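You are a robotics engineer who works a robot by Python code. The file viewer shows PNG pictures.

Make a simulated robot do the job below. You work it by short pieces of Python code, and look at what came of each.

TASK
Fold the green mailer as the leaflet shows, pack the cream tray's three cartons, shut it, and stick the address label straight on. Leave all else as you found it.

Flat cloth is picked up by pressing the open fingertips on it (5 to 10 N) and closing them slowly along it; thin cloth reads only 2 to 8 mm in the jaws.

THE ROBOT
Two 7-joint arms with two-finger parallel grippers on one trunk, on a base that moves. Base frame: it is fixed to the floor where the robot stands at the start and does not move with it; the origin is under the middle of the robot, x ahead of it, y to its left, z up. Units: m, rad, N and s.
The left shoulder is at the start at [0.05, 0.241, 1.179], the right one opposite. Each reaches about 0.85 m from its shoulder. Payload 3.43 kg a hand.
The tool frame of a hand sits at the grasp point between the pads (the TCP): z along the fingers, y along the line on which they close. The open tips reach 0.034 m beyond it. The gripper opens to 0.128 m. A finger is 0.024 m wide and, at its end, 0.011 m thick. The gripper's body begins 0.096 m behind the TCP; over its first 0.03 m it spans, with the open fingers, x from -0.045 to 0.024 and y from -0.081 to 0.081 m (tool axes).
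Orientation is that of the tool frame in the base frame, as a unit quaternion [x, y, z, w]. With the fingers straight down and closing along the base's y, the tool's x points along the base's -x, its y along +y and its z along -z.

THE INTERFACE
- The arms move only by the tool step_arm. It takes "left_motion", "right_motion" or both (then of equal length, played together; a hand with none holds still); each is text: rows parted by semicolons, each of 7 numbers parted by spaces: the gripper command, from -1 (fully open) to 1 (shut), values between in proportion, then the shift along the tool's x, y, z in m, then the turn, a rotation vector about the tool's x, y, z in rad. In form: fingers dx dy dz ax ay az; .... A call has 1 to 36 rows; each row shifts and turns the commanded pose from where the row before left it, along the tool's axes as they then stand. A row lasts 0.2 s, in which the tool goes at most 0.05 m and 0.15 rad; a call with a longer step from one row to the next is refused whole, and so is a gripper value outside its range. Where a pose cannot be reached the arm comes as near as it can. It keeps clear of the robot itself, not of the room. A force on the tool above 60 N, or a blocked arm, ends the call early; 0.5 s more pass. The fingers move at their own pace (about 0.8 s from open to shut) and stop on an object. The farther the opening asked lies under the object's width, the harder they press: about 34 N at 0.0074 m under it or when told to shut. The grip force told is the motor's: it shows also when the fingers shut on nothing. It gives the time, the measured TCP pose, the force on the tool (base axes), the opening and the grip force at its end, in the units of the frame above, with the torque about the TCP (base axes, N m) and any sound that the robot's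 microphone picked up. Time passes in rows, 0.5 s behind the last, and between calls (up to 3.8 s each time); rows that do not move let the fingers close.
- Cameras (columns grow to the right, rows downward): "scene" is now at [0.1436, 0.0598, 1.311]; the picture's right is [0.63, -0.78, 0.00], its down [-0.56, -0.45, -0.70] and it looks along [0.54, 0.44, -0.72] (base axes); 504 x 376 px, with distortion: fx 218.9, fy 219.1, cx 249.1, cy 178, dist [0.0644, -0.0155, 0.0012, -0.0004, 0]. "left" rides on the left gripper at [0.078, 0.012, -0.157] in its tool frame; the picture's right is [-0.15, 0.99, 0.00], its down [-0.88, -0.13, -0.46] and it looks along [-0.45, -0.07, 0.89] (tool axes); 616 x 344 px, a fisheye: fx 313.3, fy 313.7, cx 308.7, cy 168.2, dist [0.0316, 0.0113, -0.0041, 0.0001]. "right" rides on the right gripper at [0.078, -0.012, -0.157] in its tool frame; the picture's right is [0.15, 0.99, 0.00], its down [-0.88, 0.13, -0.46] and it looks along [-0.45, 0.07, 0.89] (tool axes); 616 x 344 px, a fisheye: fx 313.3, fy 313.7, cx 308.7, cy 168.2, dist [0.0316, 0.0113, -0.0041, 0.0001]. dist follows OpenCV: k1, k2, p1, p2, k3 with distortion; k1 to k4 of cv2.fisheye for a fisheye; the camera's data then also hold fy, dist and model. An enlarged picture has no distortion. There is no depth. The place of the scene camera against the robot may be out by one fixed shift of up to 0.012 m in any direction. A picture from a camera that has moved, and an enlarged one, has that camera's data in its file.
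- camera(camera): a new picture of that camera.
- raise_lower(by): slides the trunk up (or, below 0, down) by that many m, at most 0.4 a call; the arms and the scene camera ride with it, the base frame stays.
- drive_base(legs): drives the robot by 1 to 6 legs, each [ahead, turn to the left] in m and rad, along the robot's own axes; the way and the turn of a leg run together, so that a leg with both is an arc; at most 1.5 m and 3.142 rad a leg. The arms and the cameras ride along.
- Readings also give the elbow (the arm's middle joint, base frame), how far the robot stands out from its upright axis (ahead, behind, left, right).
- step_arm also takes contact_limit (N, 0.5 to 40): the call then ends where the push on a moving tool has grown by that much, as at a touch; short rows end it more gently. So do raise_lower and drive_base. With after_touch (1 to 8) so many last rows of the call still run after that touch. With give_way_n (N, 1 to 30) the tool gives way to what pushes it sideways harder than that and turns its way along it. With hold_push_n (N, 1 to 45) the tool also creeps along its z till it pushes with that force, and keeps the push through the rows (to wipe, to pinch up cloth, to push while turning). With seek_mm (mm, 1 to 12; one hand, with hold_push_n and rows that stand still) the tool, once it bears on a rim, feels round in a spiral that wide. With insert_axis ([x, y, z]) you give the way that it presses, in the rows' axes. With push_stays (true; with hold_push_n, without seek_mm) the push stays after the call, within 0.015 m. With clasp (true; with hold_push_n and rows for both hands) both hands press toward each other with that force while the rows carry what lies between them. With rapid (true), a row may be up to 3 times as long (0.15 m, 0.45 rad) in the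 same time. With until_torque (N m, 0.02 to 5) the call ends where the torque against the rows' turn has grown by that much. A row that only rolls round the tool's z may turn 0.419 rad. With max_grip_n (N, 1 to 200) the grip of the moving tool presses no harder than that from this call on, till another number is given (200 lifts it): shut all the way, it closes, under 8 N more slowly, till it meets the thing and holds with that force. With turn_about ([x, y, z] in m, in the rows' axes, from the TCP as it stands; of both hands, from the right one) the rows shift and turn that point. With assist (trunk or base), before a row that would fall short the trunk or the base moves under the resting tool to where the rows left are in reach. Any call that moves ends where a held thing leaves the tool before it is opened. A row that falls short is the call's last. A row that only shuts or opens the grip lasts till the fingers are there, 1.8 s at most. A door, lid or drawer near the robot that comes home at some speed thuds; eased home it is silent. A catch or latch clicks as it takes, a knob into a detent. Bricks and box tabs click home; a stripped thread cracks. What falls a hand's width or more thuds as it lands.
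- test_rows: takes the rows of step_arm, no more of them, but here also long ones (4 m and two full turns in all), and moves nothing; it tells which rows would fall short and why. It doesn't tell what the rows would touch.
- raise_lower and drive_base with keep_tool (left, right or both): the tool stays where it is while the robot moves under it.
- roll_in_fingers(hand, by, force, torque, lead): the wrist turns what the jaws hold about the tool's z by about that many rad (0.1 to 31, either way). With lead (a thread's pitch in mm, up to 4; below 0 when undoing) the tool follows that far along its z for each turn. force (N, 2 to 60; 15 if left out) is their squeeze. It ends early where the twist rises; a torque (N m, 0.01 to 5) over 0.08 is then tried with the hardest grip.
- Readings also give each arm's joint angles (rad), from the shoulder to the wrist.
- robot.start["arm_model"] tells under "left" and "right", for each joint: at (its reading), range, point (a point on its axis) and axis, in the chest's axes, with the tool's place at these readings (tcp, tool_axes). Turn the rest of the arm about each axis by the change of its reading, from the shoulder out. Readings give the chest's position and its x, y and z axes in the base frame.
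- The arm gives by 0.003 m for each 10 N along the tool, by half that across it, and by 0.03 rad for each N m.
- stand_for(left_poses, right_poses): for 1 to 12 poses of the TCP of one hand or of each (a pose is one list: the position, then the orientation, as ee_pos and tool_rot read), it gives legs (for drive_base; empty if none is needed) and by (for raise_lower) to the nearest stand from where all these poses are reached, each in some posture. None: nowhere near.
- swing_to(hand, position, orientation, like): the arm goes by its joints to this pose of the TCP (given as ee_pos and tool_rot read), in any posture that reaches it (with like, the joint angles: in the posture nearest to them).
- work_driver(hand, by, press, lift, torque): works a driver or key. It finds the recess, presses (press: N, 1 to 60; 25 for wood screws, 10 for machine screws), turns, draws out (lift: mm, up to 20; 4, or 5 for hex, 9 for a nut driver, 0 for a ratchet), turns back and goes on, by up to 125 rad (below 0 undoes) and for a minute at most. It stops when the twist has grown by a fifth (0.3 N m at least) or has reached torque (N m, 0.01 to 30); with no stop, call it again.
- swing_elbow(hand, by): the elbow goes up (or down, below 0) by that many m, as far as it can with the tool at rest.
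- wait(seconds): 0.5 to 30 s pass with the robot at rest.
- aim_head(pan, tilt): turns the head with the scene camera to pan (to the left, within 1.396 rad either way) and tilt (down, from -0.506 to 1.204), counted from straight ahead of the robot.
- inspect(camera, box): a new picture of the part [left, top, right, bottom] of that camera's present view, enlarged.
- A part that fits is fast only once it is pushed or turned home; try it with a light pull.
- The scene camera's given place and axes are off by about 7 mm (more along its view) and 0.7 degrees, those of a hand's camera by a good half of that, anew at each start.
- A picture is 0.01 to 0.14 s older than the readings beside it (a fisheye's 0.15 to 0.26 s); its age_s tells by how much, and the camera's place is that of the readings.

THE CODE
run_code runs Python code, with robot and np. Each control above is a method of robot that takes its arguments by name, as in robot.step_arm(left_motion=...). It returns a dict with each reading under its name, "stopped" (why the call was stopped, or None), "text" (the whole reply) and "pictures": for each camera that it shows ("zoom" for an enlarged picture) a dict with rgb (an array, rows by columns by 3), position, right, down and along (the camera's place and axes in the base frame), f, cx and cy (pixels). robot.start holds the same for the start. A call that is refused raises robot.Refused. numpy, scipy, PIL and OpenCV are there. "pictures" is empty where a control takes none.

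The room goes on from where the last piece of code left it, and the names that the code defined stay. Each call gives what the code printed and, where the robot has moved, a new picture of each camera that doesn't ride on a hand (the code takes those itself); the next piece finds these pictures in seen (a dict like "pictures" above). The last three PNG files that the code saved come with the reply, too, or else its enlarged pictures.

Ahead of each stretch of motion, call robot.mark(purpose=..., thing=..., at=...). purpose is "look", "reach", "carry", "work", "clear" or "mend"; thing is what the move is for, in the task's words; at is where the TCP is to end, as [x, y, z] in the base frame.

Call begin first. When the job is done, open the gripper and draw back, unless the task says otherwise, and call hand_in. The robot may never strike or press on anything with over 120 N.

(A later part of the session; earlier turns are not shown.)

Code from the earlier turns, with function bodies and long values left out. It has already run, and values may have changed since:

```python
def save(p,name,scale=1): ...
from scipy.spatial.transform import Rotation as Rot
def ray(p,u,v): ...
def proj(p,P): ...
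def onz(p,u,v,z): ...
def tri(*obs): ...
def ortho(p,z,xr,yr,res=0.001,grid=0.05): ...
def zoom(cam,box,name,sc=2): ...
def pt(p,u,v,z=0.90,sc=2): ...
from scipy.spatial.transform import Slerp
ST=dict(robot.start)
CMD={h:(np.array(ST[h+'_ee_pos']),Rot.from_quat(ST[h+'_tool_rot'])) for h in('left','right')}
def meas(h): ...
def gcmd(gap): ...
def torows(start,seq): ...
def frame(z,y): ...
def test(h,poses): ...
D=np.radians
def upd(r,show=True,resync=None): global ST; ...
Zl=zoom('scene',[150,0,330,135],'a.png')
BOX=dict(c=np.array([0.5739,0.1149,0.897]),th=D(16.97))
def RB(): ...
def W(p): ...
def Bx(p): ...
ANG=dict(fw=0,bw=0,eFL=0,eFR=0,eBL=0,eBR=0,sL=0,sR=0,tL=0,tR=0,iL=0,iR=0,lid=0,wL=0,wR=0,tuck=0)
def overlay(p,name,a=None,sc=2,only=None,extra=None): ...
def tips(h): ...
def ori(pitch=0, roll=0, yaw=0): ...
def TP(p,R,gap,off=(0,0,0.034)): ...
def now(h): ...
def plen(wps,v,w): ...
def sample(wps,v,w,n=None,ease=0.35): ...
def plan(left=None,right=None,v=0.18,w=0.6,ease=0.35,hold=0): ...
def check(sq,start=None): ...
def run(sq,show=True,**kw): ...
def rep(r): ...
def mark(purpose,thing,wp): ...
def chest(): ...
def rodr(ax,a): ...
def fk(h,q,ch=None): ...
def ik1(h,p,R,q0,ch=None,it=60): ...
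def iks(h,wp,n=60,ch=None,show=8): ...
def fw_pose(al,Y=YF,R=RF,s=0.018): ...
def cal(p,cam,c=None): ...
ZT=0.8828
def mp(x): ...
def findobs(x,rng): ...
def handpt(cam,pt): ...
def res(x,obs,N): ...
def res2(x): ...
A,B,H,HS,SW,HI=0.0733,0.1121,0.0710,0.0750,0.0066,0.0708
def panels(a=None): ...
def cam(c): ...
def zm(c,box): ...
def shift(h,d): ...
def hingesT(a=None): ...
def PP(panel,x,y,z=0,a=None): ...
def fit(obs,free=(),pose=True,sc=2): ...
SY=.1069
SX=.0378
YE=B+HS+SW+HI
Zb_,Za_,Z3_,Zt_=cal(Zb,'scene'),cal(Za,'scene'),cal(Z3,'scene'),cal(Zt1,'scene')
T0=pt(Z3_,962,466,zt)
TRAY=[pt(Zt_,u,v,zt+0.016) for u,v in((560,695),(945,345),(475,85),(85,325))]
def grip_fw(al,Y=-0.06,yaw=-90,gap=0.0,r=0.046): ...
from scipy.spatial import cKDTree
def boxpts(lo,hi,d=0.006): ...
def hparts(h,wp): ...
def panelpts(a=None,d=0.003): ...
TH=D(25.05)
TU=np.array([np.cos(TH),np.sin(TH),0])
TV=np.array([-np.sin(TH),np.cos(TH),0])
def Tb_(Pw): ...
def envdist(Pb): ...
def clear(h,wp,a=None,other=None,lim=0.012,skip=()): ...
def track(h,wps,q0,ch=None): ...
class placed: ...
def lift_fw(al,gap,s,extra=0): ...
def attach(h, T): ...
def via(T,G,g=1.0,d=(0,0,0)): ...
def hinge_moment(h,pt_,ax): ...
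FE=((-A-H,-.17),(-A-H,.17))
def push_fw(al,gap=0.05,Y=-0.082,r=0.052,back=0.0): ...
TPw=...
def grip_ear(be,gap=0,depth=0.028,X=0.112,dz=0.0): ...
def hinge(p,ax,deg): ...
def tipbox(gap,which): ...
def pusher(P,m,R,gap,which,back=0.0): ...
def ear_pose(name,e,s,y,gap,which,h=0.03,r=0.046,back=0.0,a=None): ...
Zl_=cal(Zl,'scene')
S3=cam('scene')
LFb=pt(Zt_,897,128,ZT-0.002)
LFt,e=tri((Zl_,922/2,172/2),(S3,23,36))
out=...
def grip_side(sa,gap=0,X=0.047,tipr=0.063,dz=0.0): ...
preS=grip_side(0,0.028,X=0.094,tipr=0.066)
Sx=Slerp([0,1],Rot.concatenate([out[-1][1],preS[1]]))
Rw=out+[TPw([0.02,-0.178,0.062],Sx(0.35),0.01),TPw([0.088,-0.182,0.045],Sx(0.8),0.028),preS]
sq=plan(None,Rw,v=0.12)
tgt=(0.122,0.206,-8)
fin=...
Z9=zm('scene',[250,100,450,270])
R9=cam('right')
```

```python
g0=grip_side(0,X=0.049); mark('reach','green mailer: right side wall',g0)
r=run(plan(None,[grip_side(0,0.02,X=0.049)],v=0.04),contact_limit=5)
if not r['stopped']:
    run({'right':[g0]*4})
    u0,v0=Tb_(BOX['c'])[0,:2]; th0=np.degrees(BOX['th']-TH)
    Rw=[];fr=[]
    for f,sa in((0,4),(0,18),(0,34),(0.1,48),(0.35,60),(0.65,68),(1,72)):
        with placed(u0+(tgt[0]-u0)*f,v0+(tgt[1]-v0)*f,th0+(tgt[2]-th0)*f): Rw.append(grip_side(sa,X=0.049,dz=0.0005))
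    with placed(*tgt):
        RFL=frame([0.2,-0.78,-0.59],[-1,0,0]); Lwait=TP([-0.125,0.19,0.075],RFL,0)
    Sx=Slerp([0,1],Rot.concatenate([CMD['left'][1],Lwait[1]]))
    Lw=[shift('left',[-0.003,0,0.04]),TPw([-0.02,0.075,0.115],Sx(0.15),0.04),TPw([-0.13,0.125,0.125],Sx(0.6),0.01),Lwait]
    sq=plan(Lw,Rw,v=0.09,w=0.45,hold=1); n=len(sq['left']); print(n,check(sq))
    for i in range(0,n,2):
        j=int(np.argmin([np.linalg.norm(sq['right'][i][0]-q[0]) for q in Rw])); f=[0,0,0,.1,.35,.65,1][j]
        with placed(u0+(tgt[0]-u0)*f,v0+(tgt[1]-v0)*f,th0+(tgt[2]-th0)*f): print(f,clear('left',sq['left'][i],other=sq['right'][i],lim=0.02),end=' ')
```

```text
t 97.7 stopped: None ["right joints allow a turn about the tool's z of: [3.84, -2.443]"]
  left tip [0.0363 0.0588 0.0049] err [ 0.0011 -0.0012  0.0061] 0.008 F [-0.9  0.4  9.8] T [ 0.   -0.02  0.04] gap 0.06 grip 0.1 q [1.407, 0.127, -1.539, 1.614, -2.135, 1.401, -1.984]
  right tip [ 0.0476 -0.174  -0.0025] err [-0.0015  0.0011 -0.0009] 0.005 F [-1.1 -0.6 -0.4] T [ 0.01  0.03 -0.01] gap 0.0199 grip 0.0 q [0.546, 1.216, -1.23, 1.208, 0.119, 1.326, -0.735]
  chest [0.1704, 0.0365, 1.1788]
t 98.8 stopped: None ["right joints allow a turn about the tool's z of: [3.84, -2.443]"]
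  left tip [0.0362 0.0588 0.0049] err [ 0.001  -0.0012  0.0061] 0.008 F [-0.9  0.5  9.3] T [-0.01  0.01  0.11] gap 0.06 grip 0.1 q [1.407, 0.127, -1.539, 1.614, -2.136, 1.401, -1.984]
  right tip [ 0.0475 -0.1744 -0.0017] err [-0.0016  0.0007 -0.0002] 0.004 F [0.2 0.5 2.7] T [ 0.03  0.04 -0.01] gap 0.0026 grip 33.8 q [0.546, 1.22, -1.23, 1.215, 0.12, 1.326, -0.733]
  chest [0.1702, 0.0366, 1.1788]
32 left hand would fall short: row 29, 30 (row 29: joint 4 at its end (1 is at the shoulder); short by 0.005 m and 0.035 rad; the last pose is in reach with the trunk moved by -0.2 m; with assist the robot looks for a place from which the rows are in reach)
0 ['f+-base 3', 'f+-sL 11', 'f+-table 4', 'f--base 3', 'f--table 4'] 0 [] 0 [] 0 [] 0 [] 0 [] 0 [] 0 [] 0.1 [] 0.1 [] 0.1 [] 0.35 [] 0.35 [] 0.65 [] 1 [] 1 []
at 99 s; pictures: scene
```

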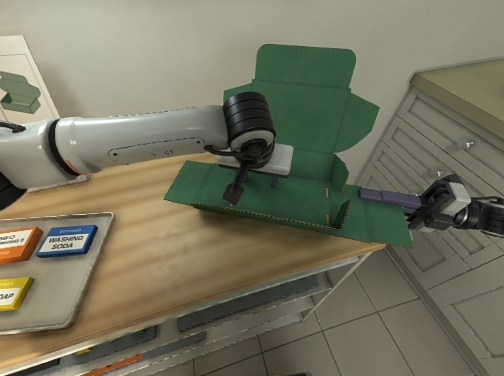

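```python
with placed(*tgt):
    RFL=frame([0.1,-0.84,-0.54],[-1,0,0]); Lwait=TP([-0.118,0.18,0.06],RFL,0)
Sx=Slerp([0,1],Rot.concatenate([CMD['left'][1],Lwait[1]]))
Lw=[shift('left',[-0.003,0,0.04]),TPw([-0.02,0.075,0.115],Sx(0.15),0.04),TPw([-0.13,0.115,0.12],Sx(0.6),0.01),Lwait]
sq=plan(Lw,Rw,v=0.1,w=0.55,hold=1); n=len(sq['left']); t=check(sq); print(n,t)
for i in range(2,n,2):
    j=int(np.argmin([np.linalg.norm(sq['right'][i][0]-q[0]) for q in Rw])); f=[0,0,0,.1,.35,.65,1][j]
    with placed(u0+(tgt[0]-u0)*f,v0+(tgt[1]-v0)*f,th0+(tgt[2]-th0)*f): print(f,clear('left',sq['left'][i],other=sq['right'][i],lim=0.02),end=' ')
if t.startswith('every'):
    mark('work','green mailer: raise the right side wall',Rw[-1]); run(sq)
    BOX.update(placed(*tgt).n); ANG.update(sR=72,eBR=95,eFR=80,fw=70)
    Z9=zm('scene',[90,10,430,300]); R9=cam('right'); L9=cam('left'); overlay(Z9,'a.png'); overlay(R9,'b.png'); overlay(L9,'c.png')
```

```text
28 every row is in reach
0 [] 0 [] 0 [] 0 [] 0 [] 0 [] 0.1 [] 0.1 [] 0.35 [] 0.35 [] 0.65 [] 0.65 [] 1 [] t 104.8 stopped: None ["left joints allow a turn about the tool's z of: [1.92, -4.014]", "right joints allow a turn about the tool's z of: [2.269, -3.665]"]
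  left tip [-0.2187  0.1475  0.0607] err [0.0012 0.0001 0.0007] 0.003 F [ 0.4 -0.9  0.7] T [-0.03  0.02  0.  ] gap 0.0 grip 24.6 q [0.485, 1.459, -0.845, 2.414, -1.126, 0.625, -1.035]
  right tip [ 0.0444 -0.0866  0.0569] err [-0.0004  0.     -0.0022] 0.009 F [0.6 0.5 1.3] T [ 0.11 -0.01 -0.02] gap 0.0026 grip 33.6 q [1.363, 0.977, -1.243, 1.751, -1.424, 1.518, 0.763]
  chest [0.1726, 0.0374, 1.18]
at 105 s; pictures: scene, a.png, b.png, c.png
```

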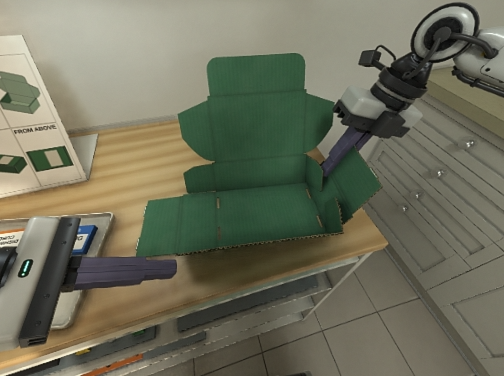

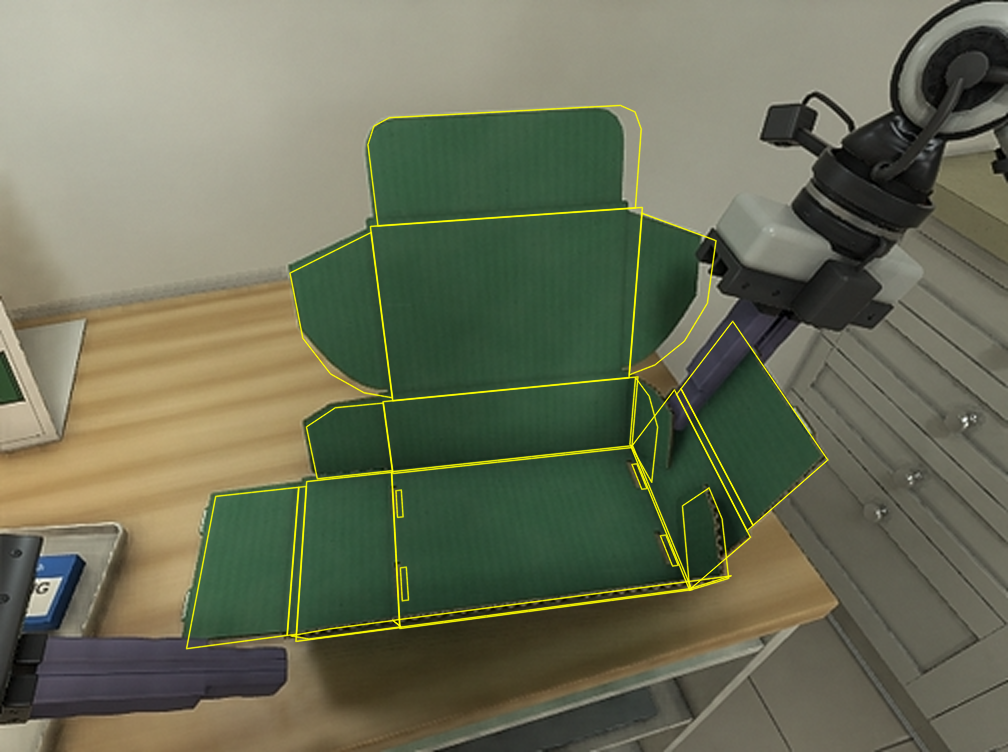

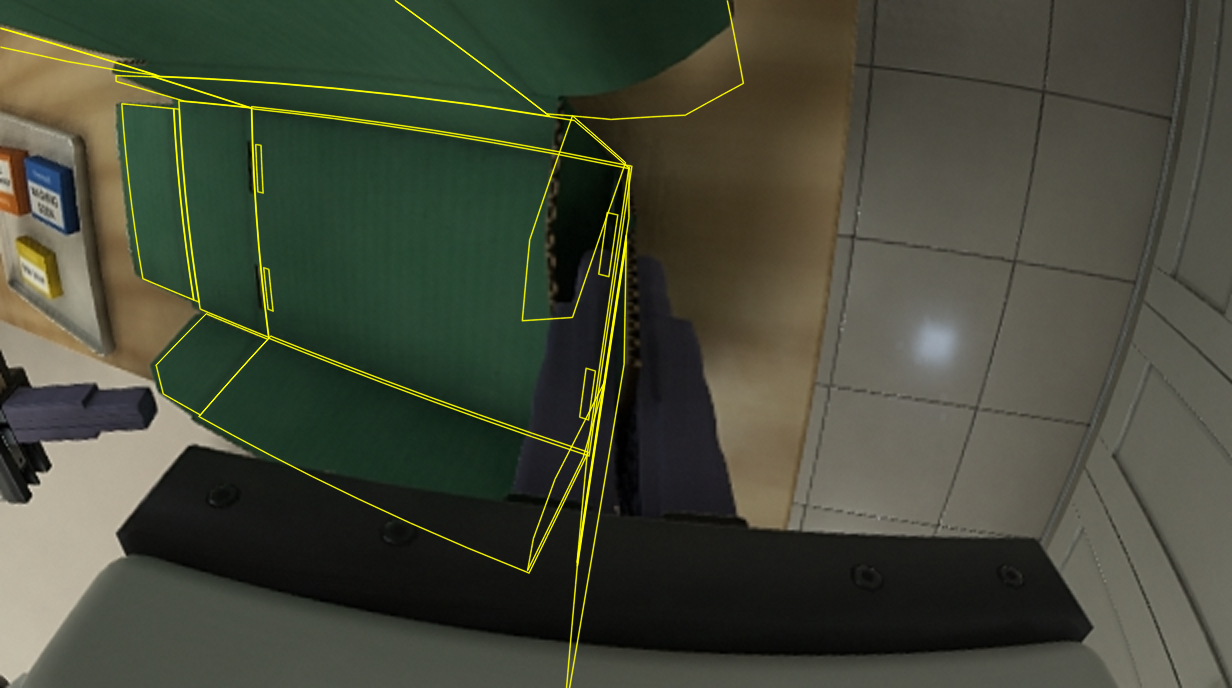

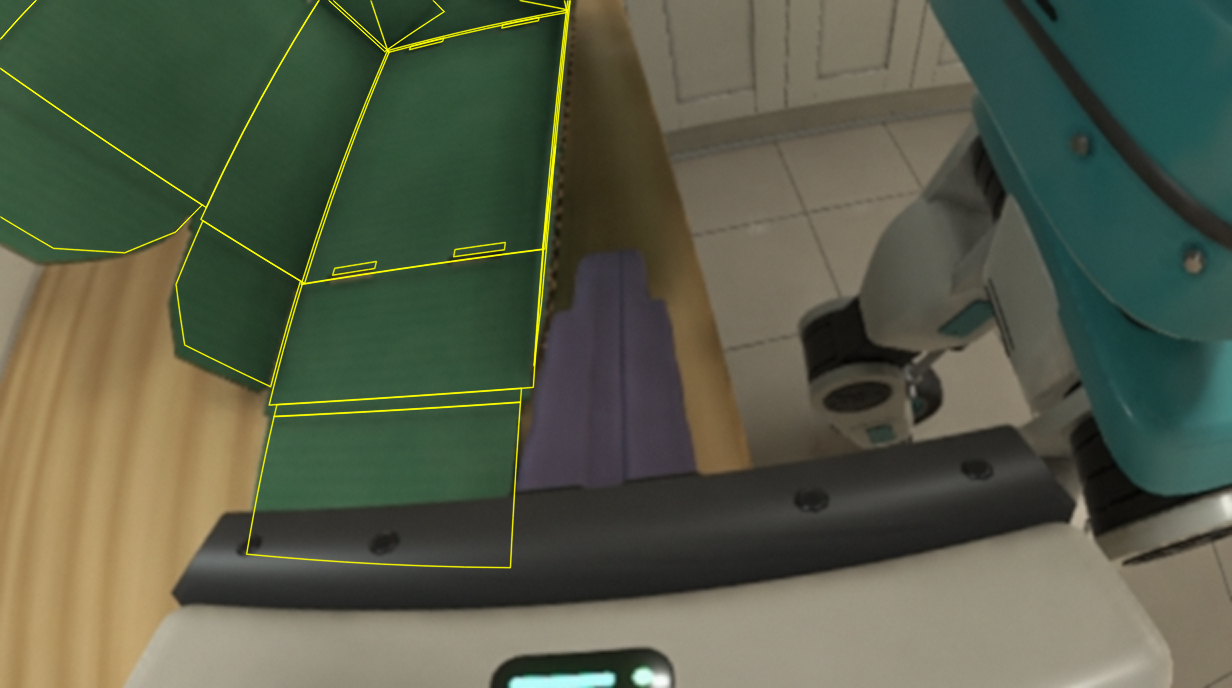

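```python
fit([(Z9,'iL',(.0672,YE),(214,492)),(Z9,'base',(SX,SY),(398,502)),(Z9,'base',(-SX,SY),(403,581)),(Z9,'base',(SX,-SY),(637,475)),(Z9,'iR',(-.0672,-YE),(827,459)),
     (Z9,'lid',(.2842,.103),(367,218)),(Z9,'lid',(.2842,-.103),(627,200)),(Z9,'wL',(.2554,.1662),(288,266)),(Z9,'eBL',(.128,.1775),(303,421)),(Z9,'eBL',(.143,.151),(331,403)),
     (L9,'eBL',(.128,.1775),(176,356)),(L9,'base',(SX,SY),(354,272)),(L9,'base',(-SX,SY),(479,254)),
     (Z9,'fw',FE,(520,607)),(Z9,'fw',FE,(340,630)),(L9,'fw',FE,(560,200))],['bw','lid','fw'])
overlay(Z9,'a.png'); Zq=zoom('scene',[285,135,385,245],'b.png'); Zq=zoom('right',[240,30,360,200],'c.png',1.5)
```

```text
box [0.5981 0.0805 0.8828] 17.21 {'bw': 60.3, 'lid': 3.3, 'fw': 67.0} res [2.  0.9 1.2 0.5 2.2 2.5 2.3 1.7 1.  1.1 1.2 1.2 1.3 0.3 1.  0.8]
at 105 s; pictures: a.png, b.png, c.png
```

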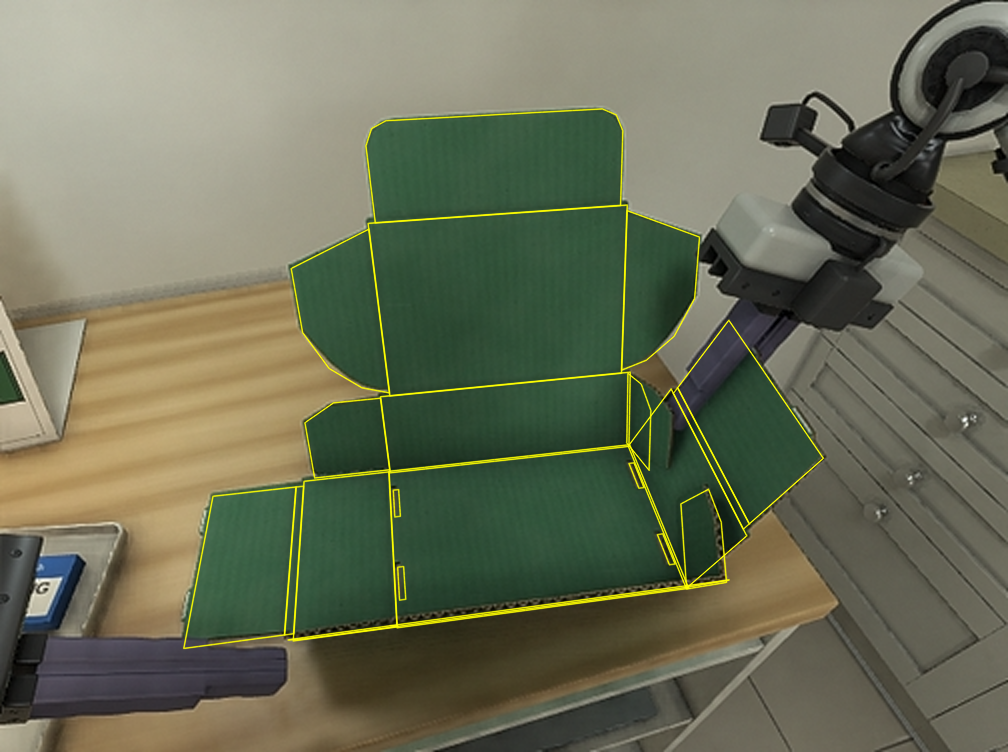

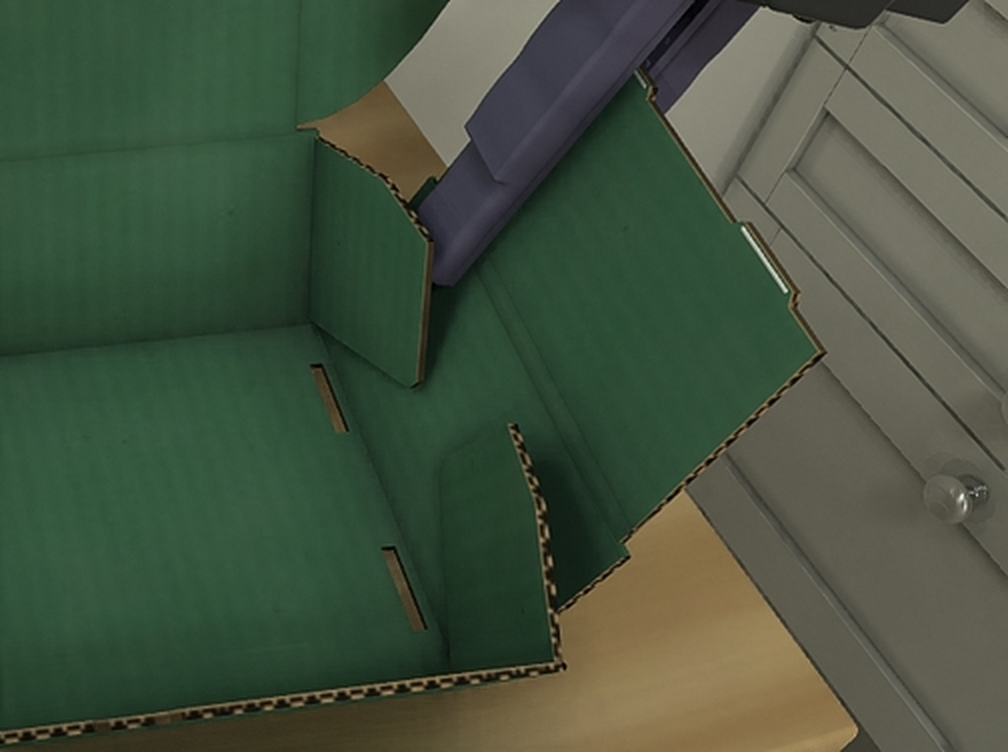

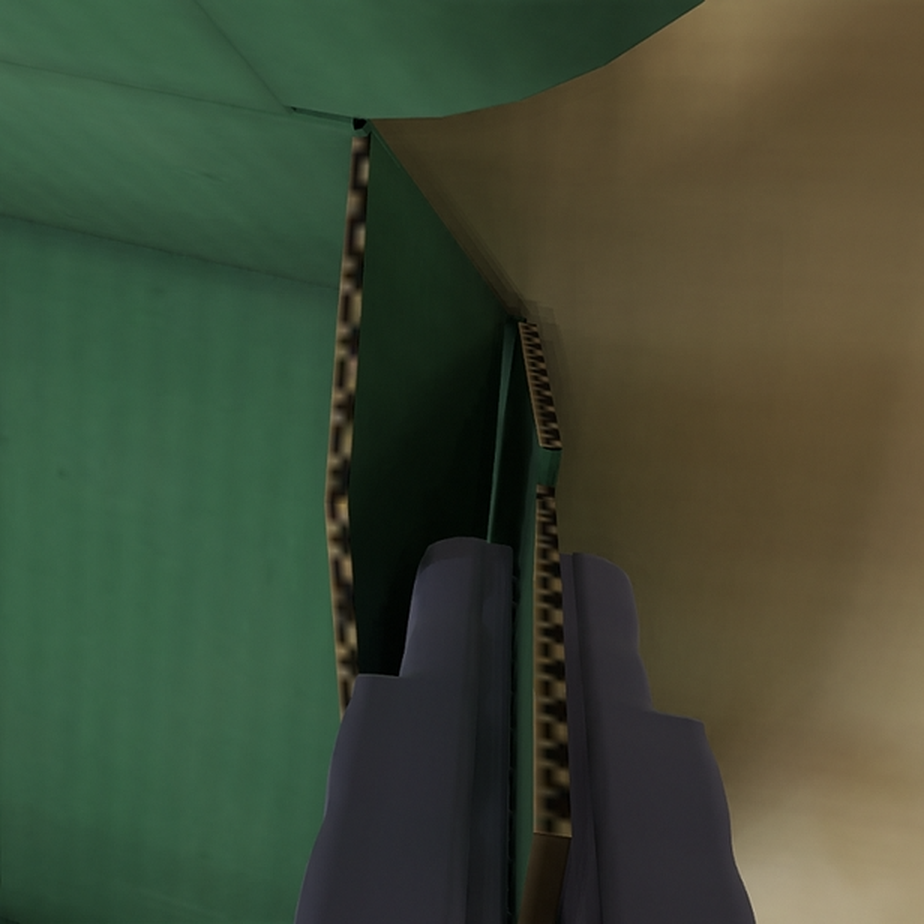

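```python
ANG.update(eBR=80,eFR=78)
_a,_b=np.meshgrid(np.linspace(0,1,40),np.linspace(0,0.40,50)); LEAF=cKDTree(LFb+_a.reshape(-1,1)*(LFt-LFb)+_b.reshape(-1,1)*TV)
_env=envdist
def envdist(Pb):
    o=_env(Pb); o['leaflet']=LEAF.query(W(Pb))[0].min()-0.02
    Pw=W(Pb)-TRAY[0]; e1=(TRAY[1]-TRAY[0]); e2=TRAY[3]-TRAY[0]; l1,l2=np.linalg.norm(e1),np.linalg.norm(e2); a=Pw@e1/l1; b=Pw@e2/l2
    o['cartons']=np.linalg.norm(np.c_[np.maximum(np.maximum(0.01-a,a-l1+.02),0),np.maximum(np.maximum(0.02-b,b-l2+.02),0),np.maximum(Pw[:,2]-0.02,0)],axis=1).min()
    return o
YL=(-1,0,0)
FLspec=[(0,(-0.1,0.85,0.5),.005),(25,(-0.12,0.82,0.55),0),(50,(-0.1,0.77,0.62),0),(75,(-0.07,0.72,0.68),0),(100,(-0.03,0.67,0.74),0),(120,(0,0.64,0.76),0),(143,(0,0.62,0.78),0)]
FLw=[ear_pose('eFL',e,s,YL,0,'0',back=b,h=0.034) for e,s,b in FLspec]
for (e,*_),q in zip(FLspec,FLw): print(e,clear('left',q,dict(eFL=e),other=now('right')))
BLspec=[(0,(0.12,0.87,0.47),.006),(22,(0.14,0.85,0.5),0),(45,(0.12,0.8,0.57),0),(70,(0.03,0.77,0.63),0),(95,(-0.08,0.73,0.67),0),(118,(-0.18,0.69,0.69),0),(143,(-0.26,0.66,0.7),0)]
BLw=[ear_pose('eBL',e,s,YL,0,'0',back=b,h=0.034) for e,s,b in BLspec]
for (e,*_),q in zip(BLspec,BLw): print(e,clear('left',q,dict(eBL=e,eFL=72),other=now('right')))
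outL=[ear_pose('eFL',e,s,YL,0,'0',back=b,h=0.034) for e,s,b in((115,(0,0.64,0.76),0.001),(90,(0,0.68,0.73),0.001),(72,(0.02,0.72,0.68),0.006))]
overL=[TP([0.04,0.195,0.052],frame([-0.08,-0.82,-0.56],YL),0),TP([0.108,0.198,0.036],frame([-0.12,-0.87,-0.47],YL),0),TP([0.112,0.175,0.026],frame([-0.12,-0.87,-0.47],YL),0)]
for q in overL: print(clear('left',q,dict(eFL=72)))
t=check(plan(FLw+outL+overL+BLw)); print(t)
if t.startswith('every'):
    mark('work','green mailer: fold in the front left ear',FLw[-1])
    run(plan(FLw[:1],v=0.08),False); r=run(plan(FLw[1:],v=0.06,hold=1),contact_limit=7)
    Z9=zm('scene',[130,110,400,310]); L9=cam('left'); overlay(Z9,'a.png',dict(eFL=143)); overlay(L9,'b.png',dict(eFL=143))
```

```text
0 ['f--eFL 3']
25 ['f+-eFL 9', 'f--eFL 2']
50 ['f+-eFL 7', 'f--eFL 1']
75 ['f+-eFL 3', 'f--eFL 1']
100 ['f+-eFL 1', 'f--eFL 3']
120 ['f+-eFL 1', 'f--eFL 5']
143 ['f+-eFL 1', 'f--eFL 9']
0 ['f+-eBL 3', 'f+-table 9', 'f--table 8']
22 ['f+-eBL 1', 'f--eBL 9']
45 ['f+-eBL 1', 'f--eBL 7']
70 ['f+-eBL 2', 'f--eBL 4']
95 ['f+-eBL 2', 'f--eBL 2']
118 ['f+-eBL 3', 'f--eBL 2']
143 ['f+-eBL 6', 'f--eBL 2']
[]
[]
['f+-eBL 5']
every row is in reach
t 112.0 stopped: None ["left joints allow a turn about the tool's z of: [2.618, -3.316]"]
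  left tip [-0.0531  0.0836  0.045 ] err [0.0001 0.0017 0.0016] 0.006 F [0.9 0.7 0.4] T [ 0.    0.   -0.02] gap 0.0 grip 24.7 q [0.998, 0.728, -1.065, 2.136, -1.674, 1.232, -0.319]
  right tip [ 0.0477 -0.134   0.058 ] err [ 0.0001 -0.0001 -0.001 ] 0.004 F [ 0.1 -1.4  1.7] T [ 0.07 -0.16  0.11] gap 0.0026 grip 33.7 q [1.367, 0.974, -1.244, 1.749, -1.428, 1.525, 0.759]
  chest [0.1725, 0.0375, 1.18]
at 112 s; pictures: scene, a.png, b.png
```

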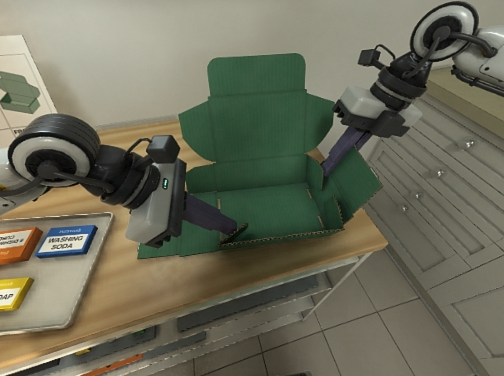

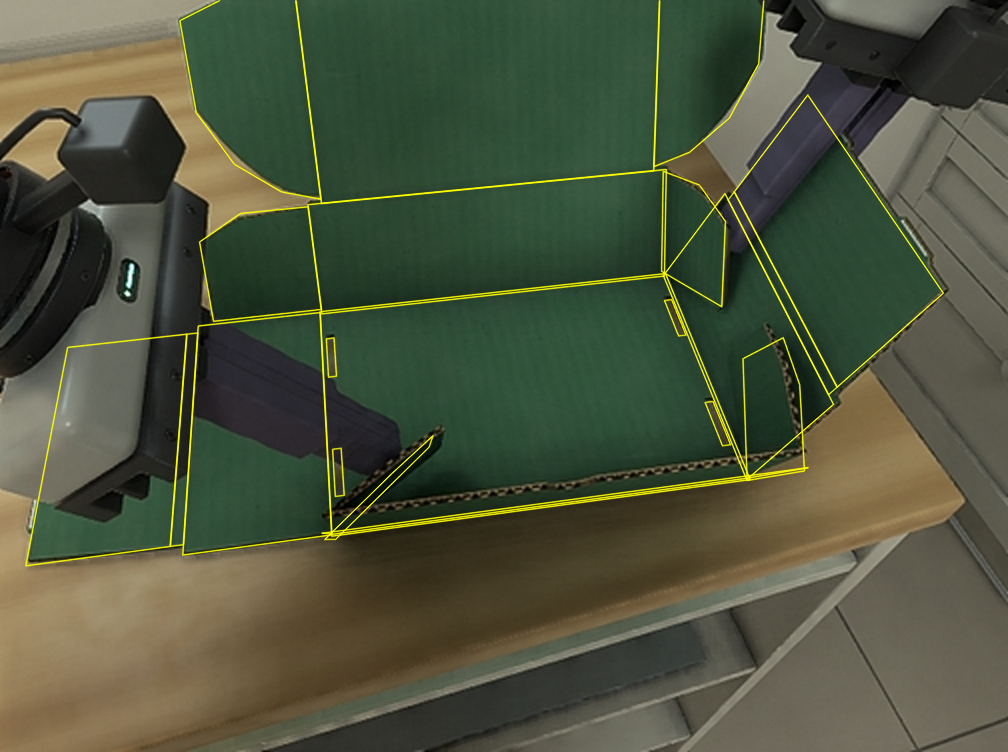

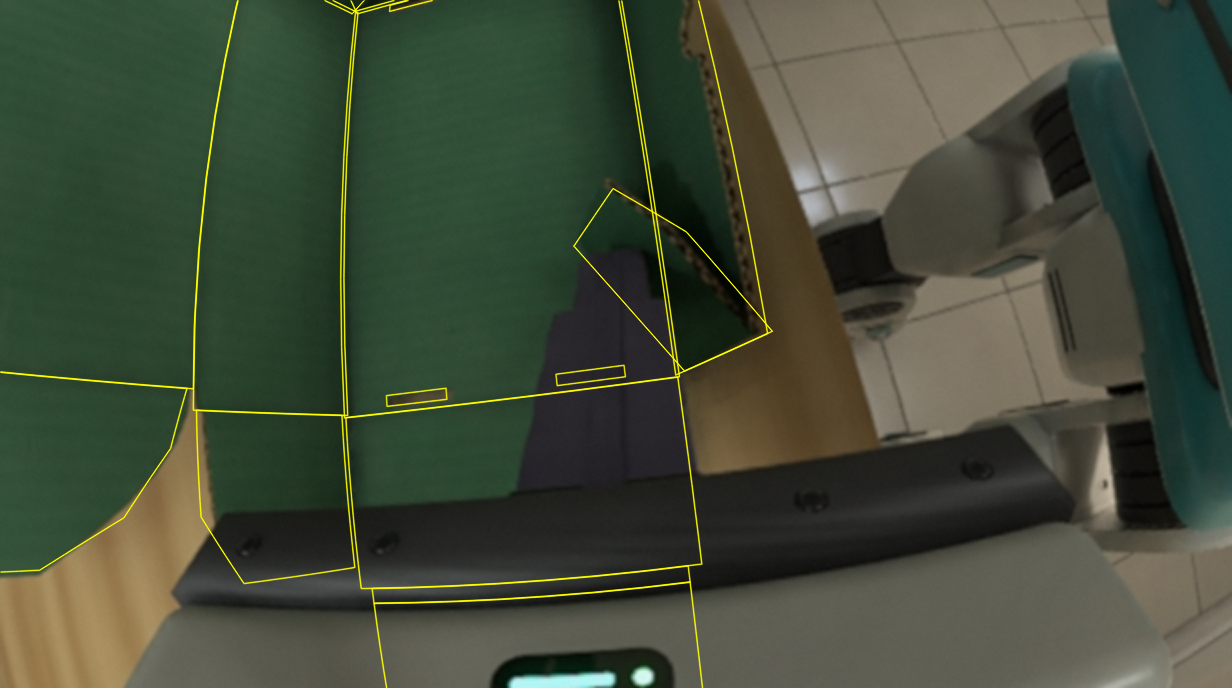

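```python
overL[-1]=TP([0.114,0.178,0.026],frame([-0.12,-0.87,-0.47],YL),0)
mark('reach','green mailer: back left ear',BLw[0]); run(plan(outL+overL+BLw[:1],v=0.11),False)
mark('work','green mailer: fold in the back left ear',BLw[-1])
r=run(plan(BLw[1:],v=0.06,hold=1),contact_limit=7)
ANG.update(eFL=72,fw=71)
Z9=zm('scene',[130,110,400,310]); L9=cam('left'); overlay(Z9,'a.png',dict(eBL=143)); overlay(L9,'b.png',dict(eBL=143))
```

```text
t 121.6 stopped: None ["left joints allow a turn about the tool's z of: [2.618, -4.014]"]
  left tip [0.0615 0.0796 0.0436] err [ 0.0004  0.0002 -0.0005] 0.006 F [ 0.  -0.5  0.5] T [ 0.03 -0.02  0.01] gap 0.0 grip 24.4 q [0.997, 0.707, -1.086, 1.96, -1.861, 1.016, -0.375]
  right tip [ 0.0472 -0.1336  0.0582] err [-0.0003  0.0002 -0.0008] 0.003 F [ 0.1 -0.9  0.9] T [ 0.02 -0.08  0.  ] gap 0.0026 grip 34.2 q [1.365, 0.974, -1.246, 1.751, -1.428, 1.525, 0.764]
  chest [0.1722, 0.0372, 1.1804]
at 122 s; pictures: scene, a.png, b.png
```

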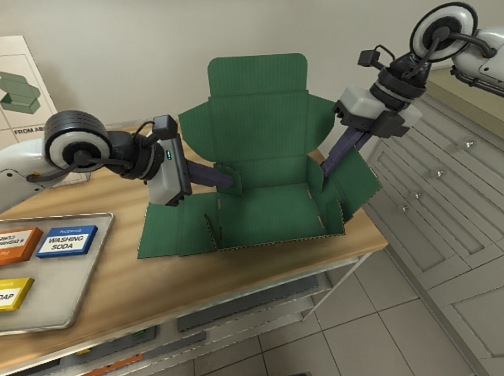

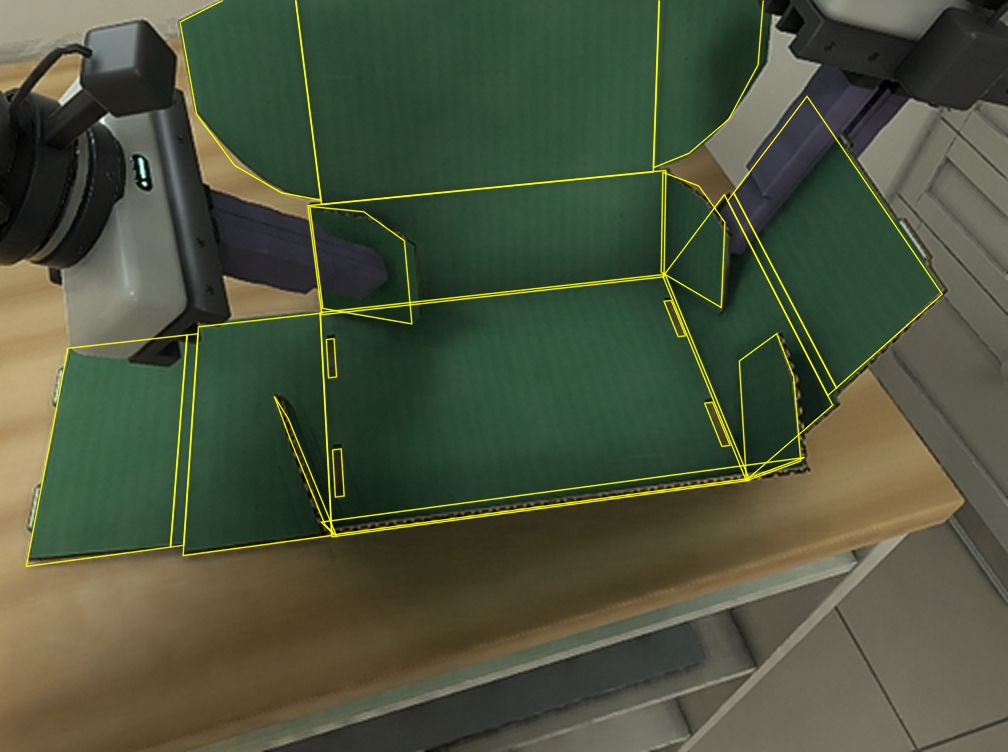

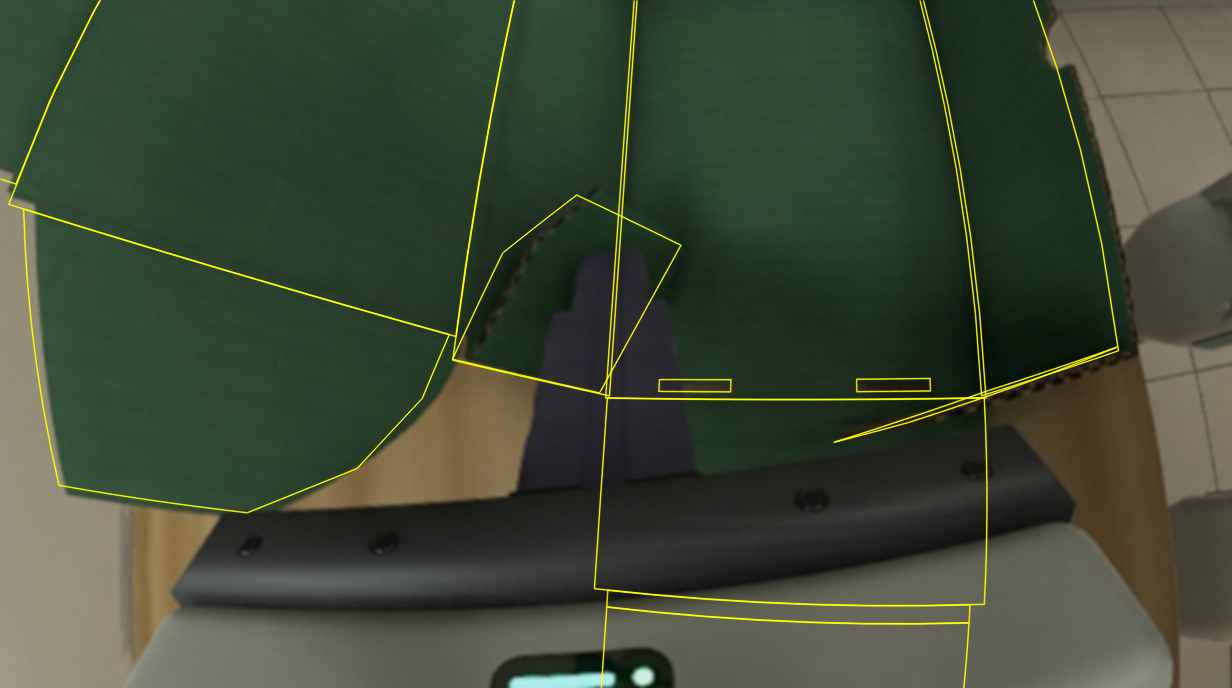

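```python
outB=[ear_pose('eBL',e,s,YL,0,'0',back=b,h=0.036) for e,s,b in((118,(-0.24,0.66,0.71),0.001),(92,(-0.2,0.64,0.74),0.001),(74,(-0.16,0.6,0.78),0.006))]
RE=ori(0,8,90); print(RE.apply([0,1,0]),RE.apply([1,0,0]))
hov=TP([0.003,0.124,0.098],RE,0.12)
Lw=outB+[TP([0.02,0.152,0.10],frame([0.06,-0.42,-0.9],YL),0.02),TP([0.005,0.135,0.108],ori(0,13,90),0.09),hov]
sq=plan(Lw,v=0.08); print(check(sq))
for q in sq['left'][6:]: print(clear('left',q,dict(eBL=73,bw=62),other=now('right')),end='')
mark('reach','green mailer: left ears',hov); run(sq)
ANG.update(eBL=73,bw=62,fw=68)
Z9=zm('scene',[130,110,400,310]); L9=cam('left'); R9=cam('right'); overlay(Z9,'a.png'); overlay(L9,'b.png');  overlay(R9,'c.png')
```

```text
[-1.  0. -0.] [-0.     -0.9903  0.1392]
every row is in reach
['f+-eBL 7', 'f--eBL 9'][][][][][][]t 124.6 stopped: None ["left joints allow a turn about the tool's z of: [2.793, -3.142]"]
  left tip [0.0036 0.1244 0.0983] err [0.0006 0.0005 0.0003] 0.003 F [ 0.9 -0.6  0.5] T [ 0.03 -0.01  0.02] gap 0.1205 grip 0.0 q [1.459, 0.424, -1.22, 1.796, -1.576, 1.752, -0.215]
  right tip [ 0.0473 -0.1334  0.0579] err [-0.0002  0.0004 -0.0011] 0.003 F [ 0.7 -0.3  0.3] T [ 0.06 -0.05 -0.05] gap 0.0026 grip 34.0 q [1.365, 0.974, -1.246, 1.751, -1.428, 1.525, 0.764]
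  chest [0.1724, 0.0373, 1.1804]
at 125 s; pictures: scene, a.png, b.png, c.png
```

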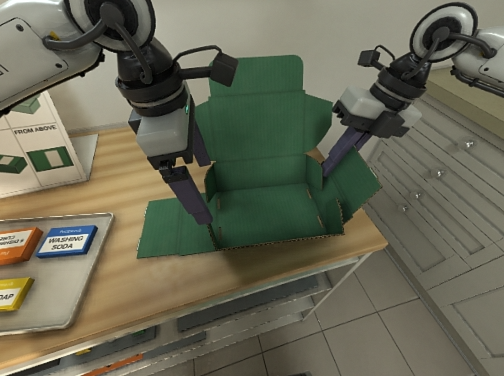

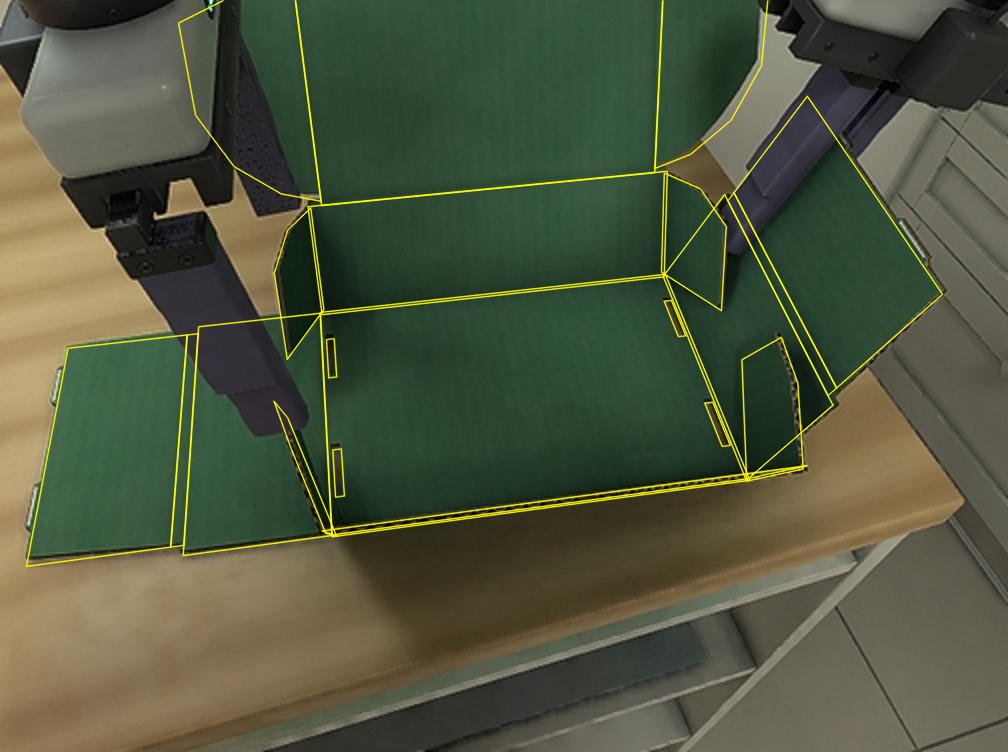

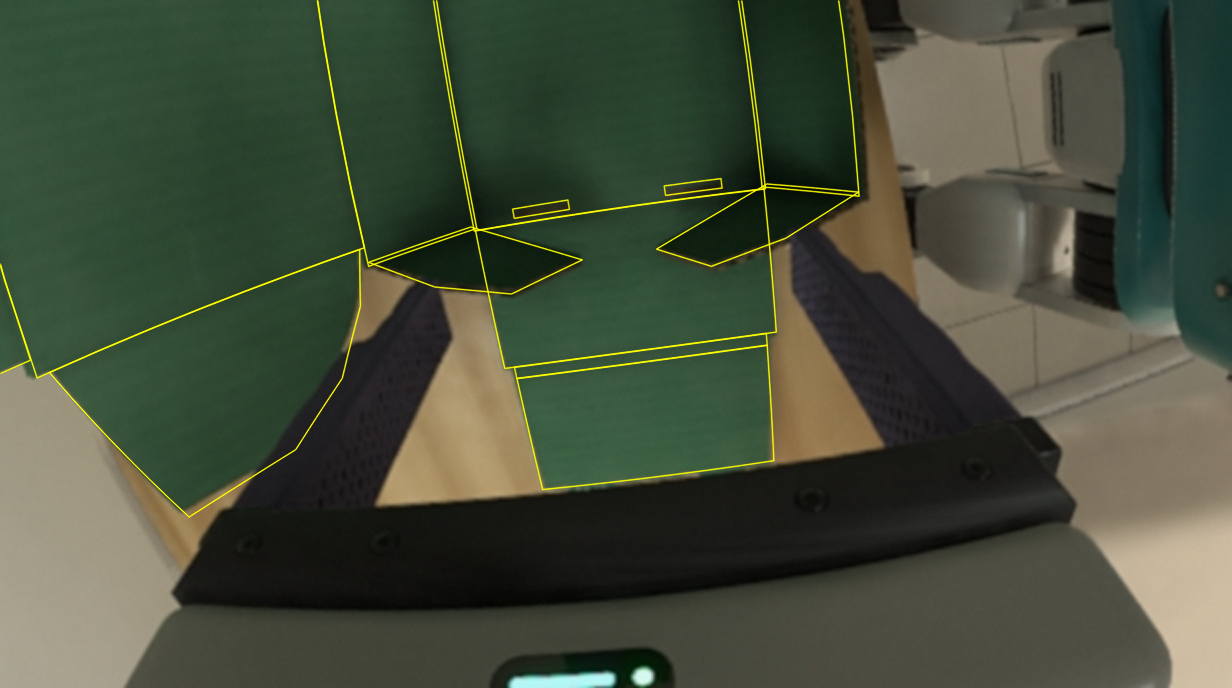

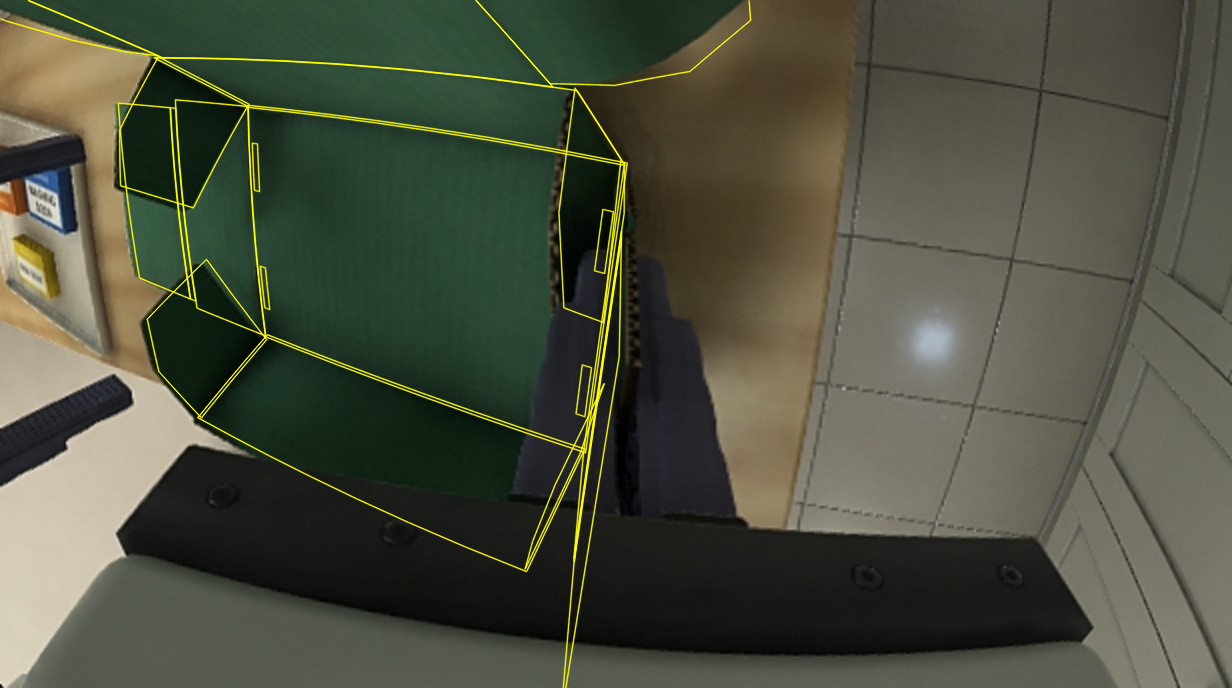

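```python
def two_ears(fw,bw,e,dz=0.0):
    a=dict(fw=fw,bw=bw,eFL=e,eBL=e); f=PP('eFL',-.143,.151,-.0015,a); b=PP('eBL',.143,.151,-.0015,a)
    return TP((f+b)/2+[0,0,dz],RE,b[0]-f[0]-0.007),f,b
q,f,b=two_ears(68,62,72.5); print(f,b,(1-q[2])*.064)
print(two_ears(86,86,103)[1:])
mark('work','green mailer: hold the long walls upright',two_ears(86,86,103)[0])
run(plan([two_ears(68,62,72.5,0.007)[0]],v=0.04,hold=1),False)
r=run(plan([two_ears(68,62,72.5,-0.006)[0]],v=0.01,ease=0),contact_limit=3)
rep(upd(robot.wait(seconds=0.5),False))
Z9=zm('scene',[160,120,290,260]); L9=cam('left'); overlay(Z9,'a.png'); overlay(L9,'b.png')
```

```text
[-0.0641  0.1231  0.0774] [0.0724 0.1231 0.0779] 0.128
(array([-0.0394,  0.1021,  0.0707]), array([0.0394, 0.1021, 0.0707]))
t 127.5 stopped: stopped in row 6 (left hand): the force on the tool changed by as much as was asked; the commanded pose now lies on the row's line, as far along as the tool got ["left joints allow a turn about the tool's z of: [2.618, -3.142]", "stopped in row 6 (left hand): the force on the tool changed by as much as was asked; the commanded pose now lies on the row's line, as far along as the tool got"]
  left tip [0.0045 0.1227 0.0771] err [0. 0. 0.] 0.000 F [ 0.4 -0.8  1. ] T [-0.03 -0.01  0.05] gap 0.1264 grip 0.2 q [1.426, 0.429, -1.246, 1.801, -1.613, 1.721, -0.22]
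  right tip [ 0.0465 -0.1336  0.0579] err [-0.0011  0.0002 -0.0011] 0.004 F [0.1 0.3 0.2] T [ 0.03 -0.02 -0.03] gap 0.0026 grip 33.9 q [1.363, 0.977, -1.244, 1.754, -1.429, 1.52, 0.764]
  chest [0.1724, 0.0373, 1.1803]
t 128.0 stopped: None []
  left tip [0.0045 0.1226 0.0771] err [-0.     -0.0001  0.    ] 0.000 F [-0.1  0.8  0.2] T [ 0.   -0.02  0.01] gap 0.1264 grip 0.1 q [1.426, 0.428, -1.246, 1.801, -1.613, 1.721, -0.22]
  right tip [ 0.0466 -0.1335  0.058 ] err [-0.001   0.0003 -0.001 ] 0.004 F [-0.1  0.3 -0.2] T [ 0.02 -0.04 -0.01] gap 0.0026 grip 33.8 q [1.363, 0.977, -1.244, 1.754, -1.429, 1.52, 0.764]
  chest [0.1724, 0.0372, 1.1804]
at 128 s; pictures: scene, a.png, b.png
```

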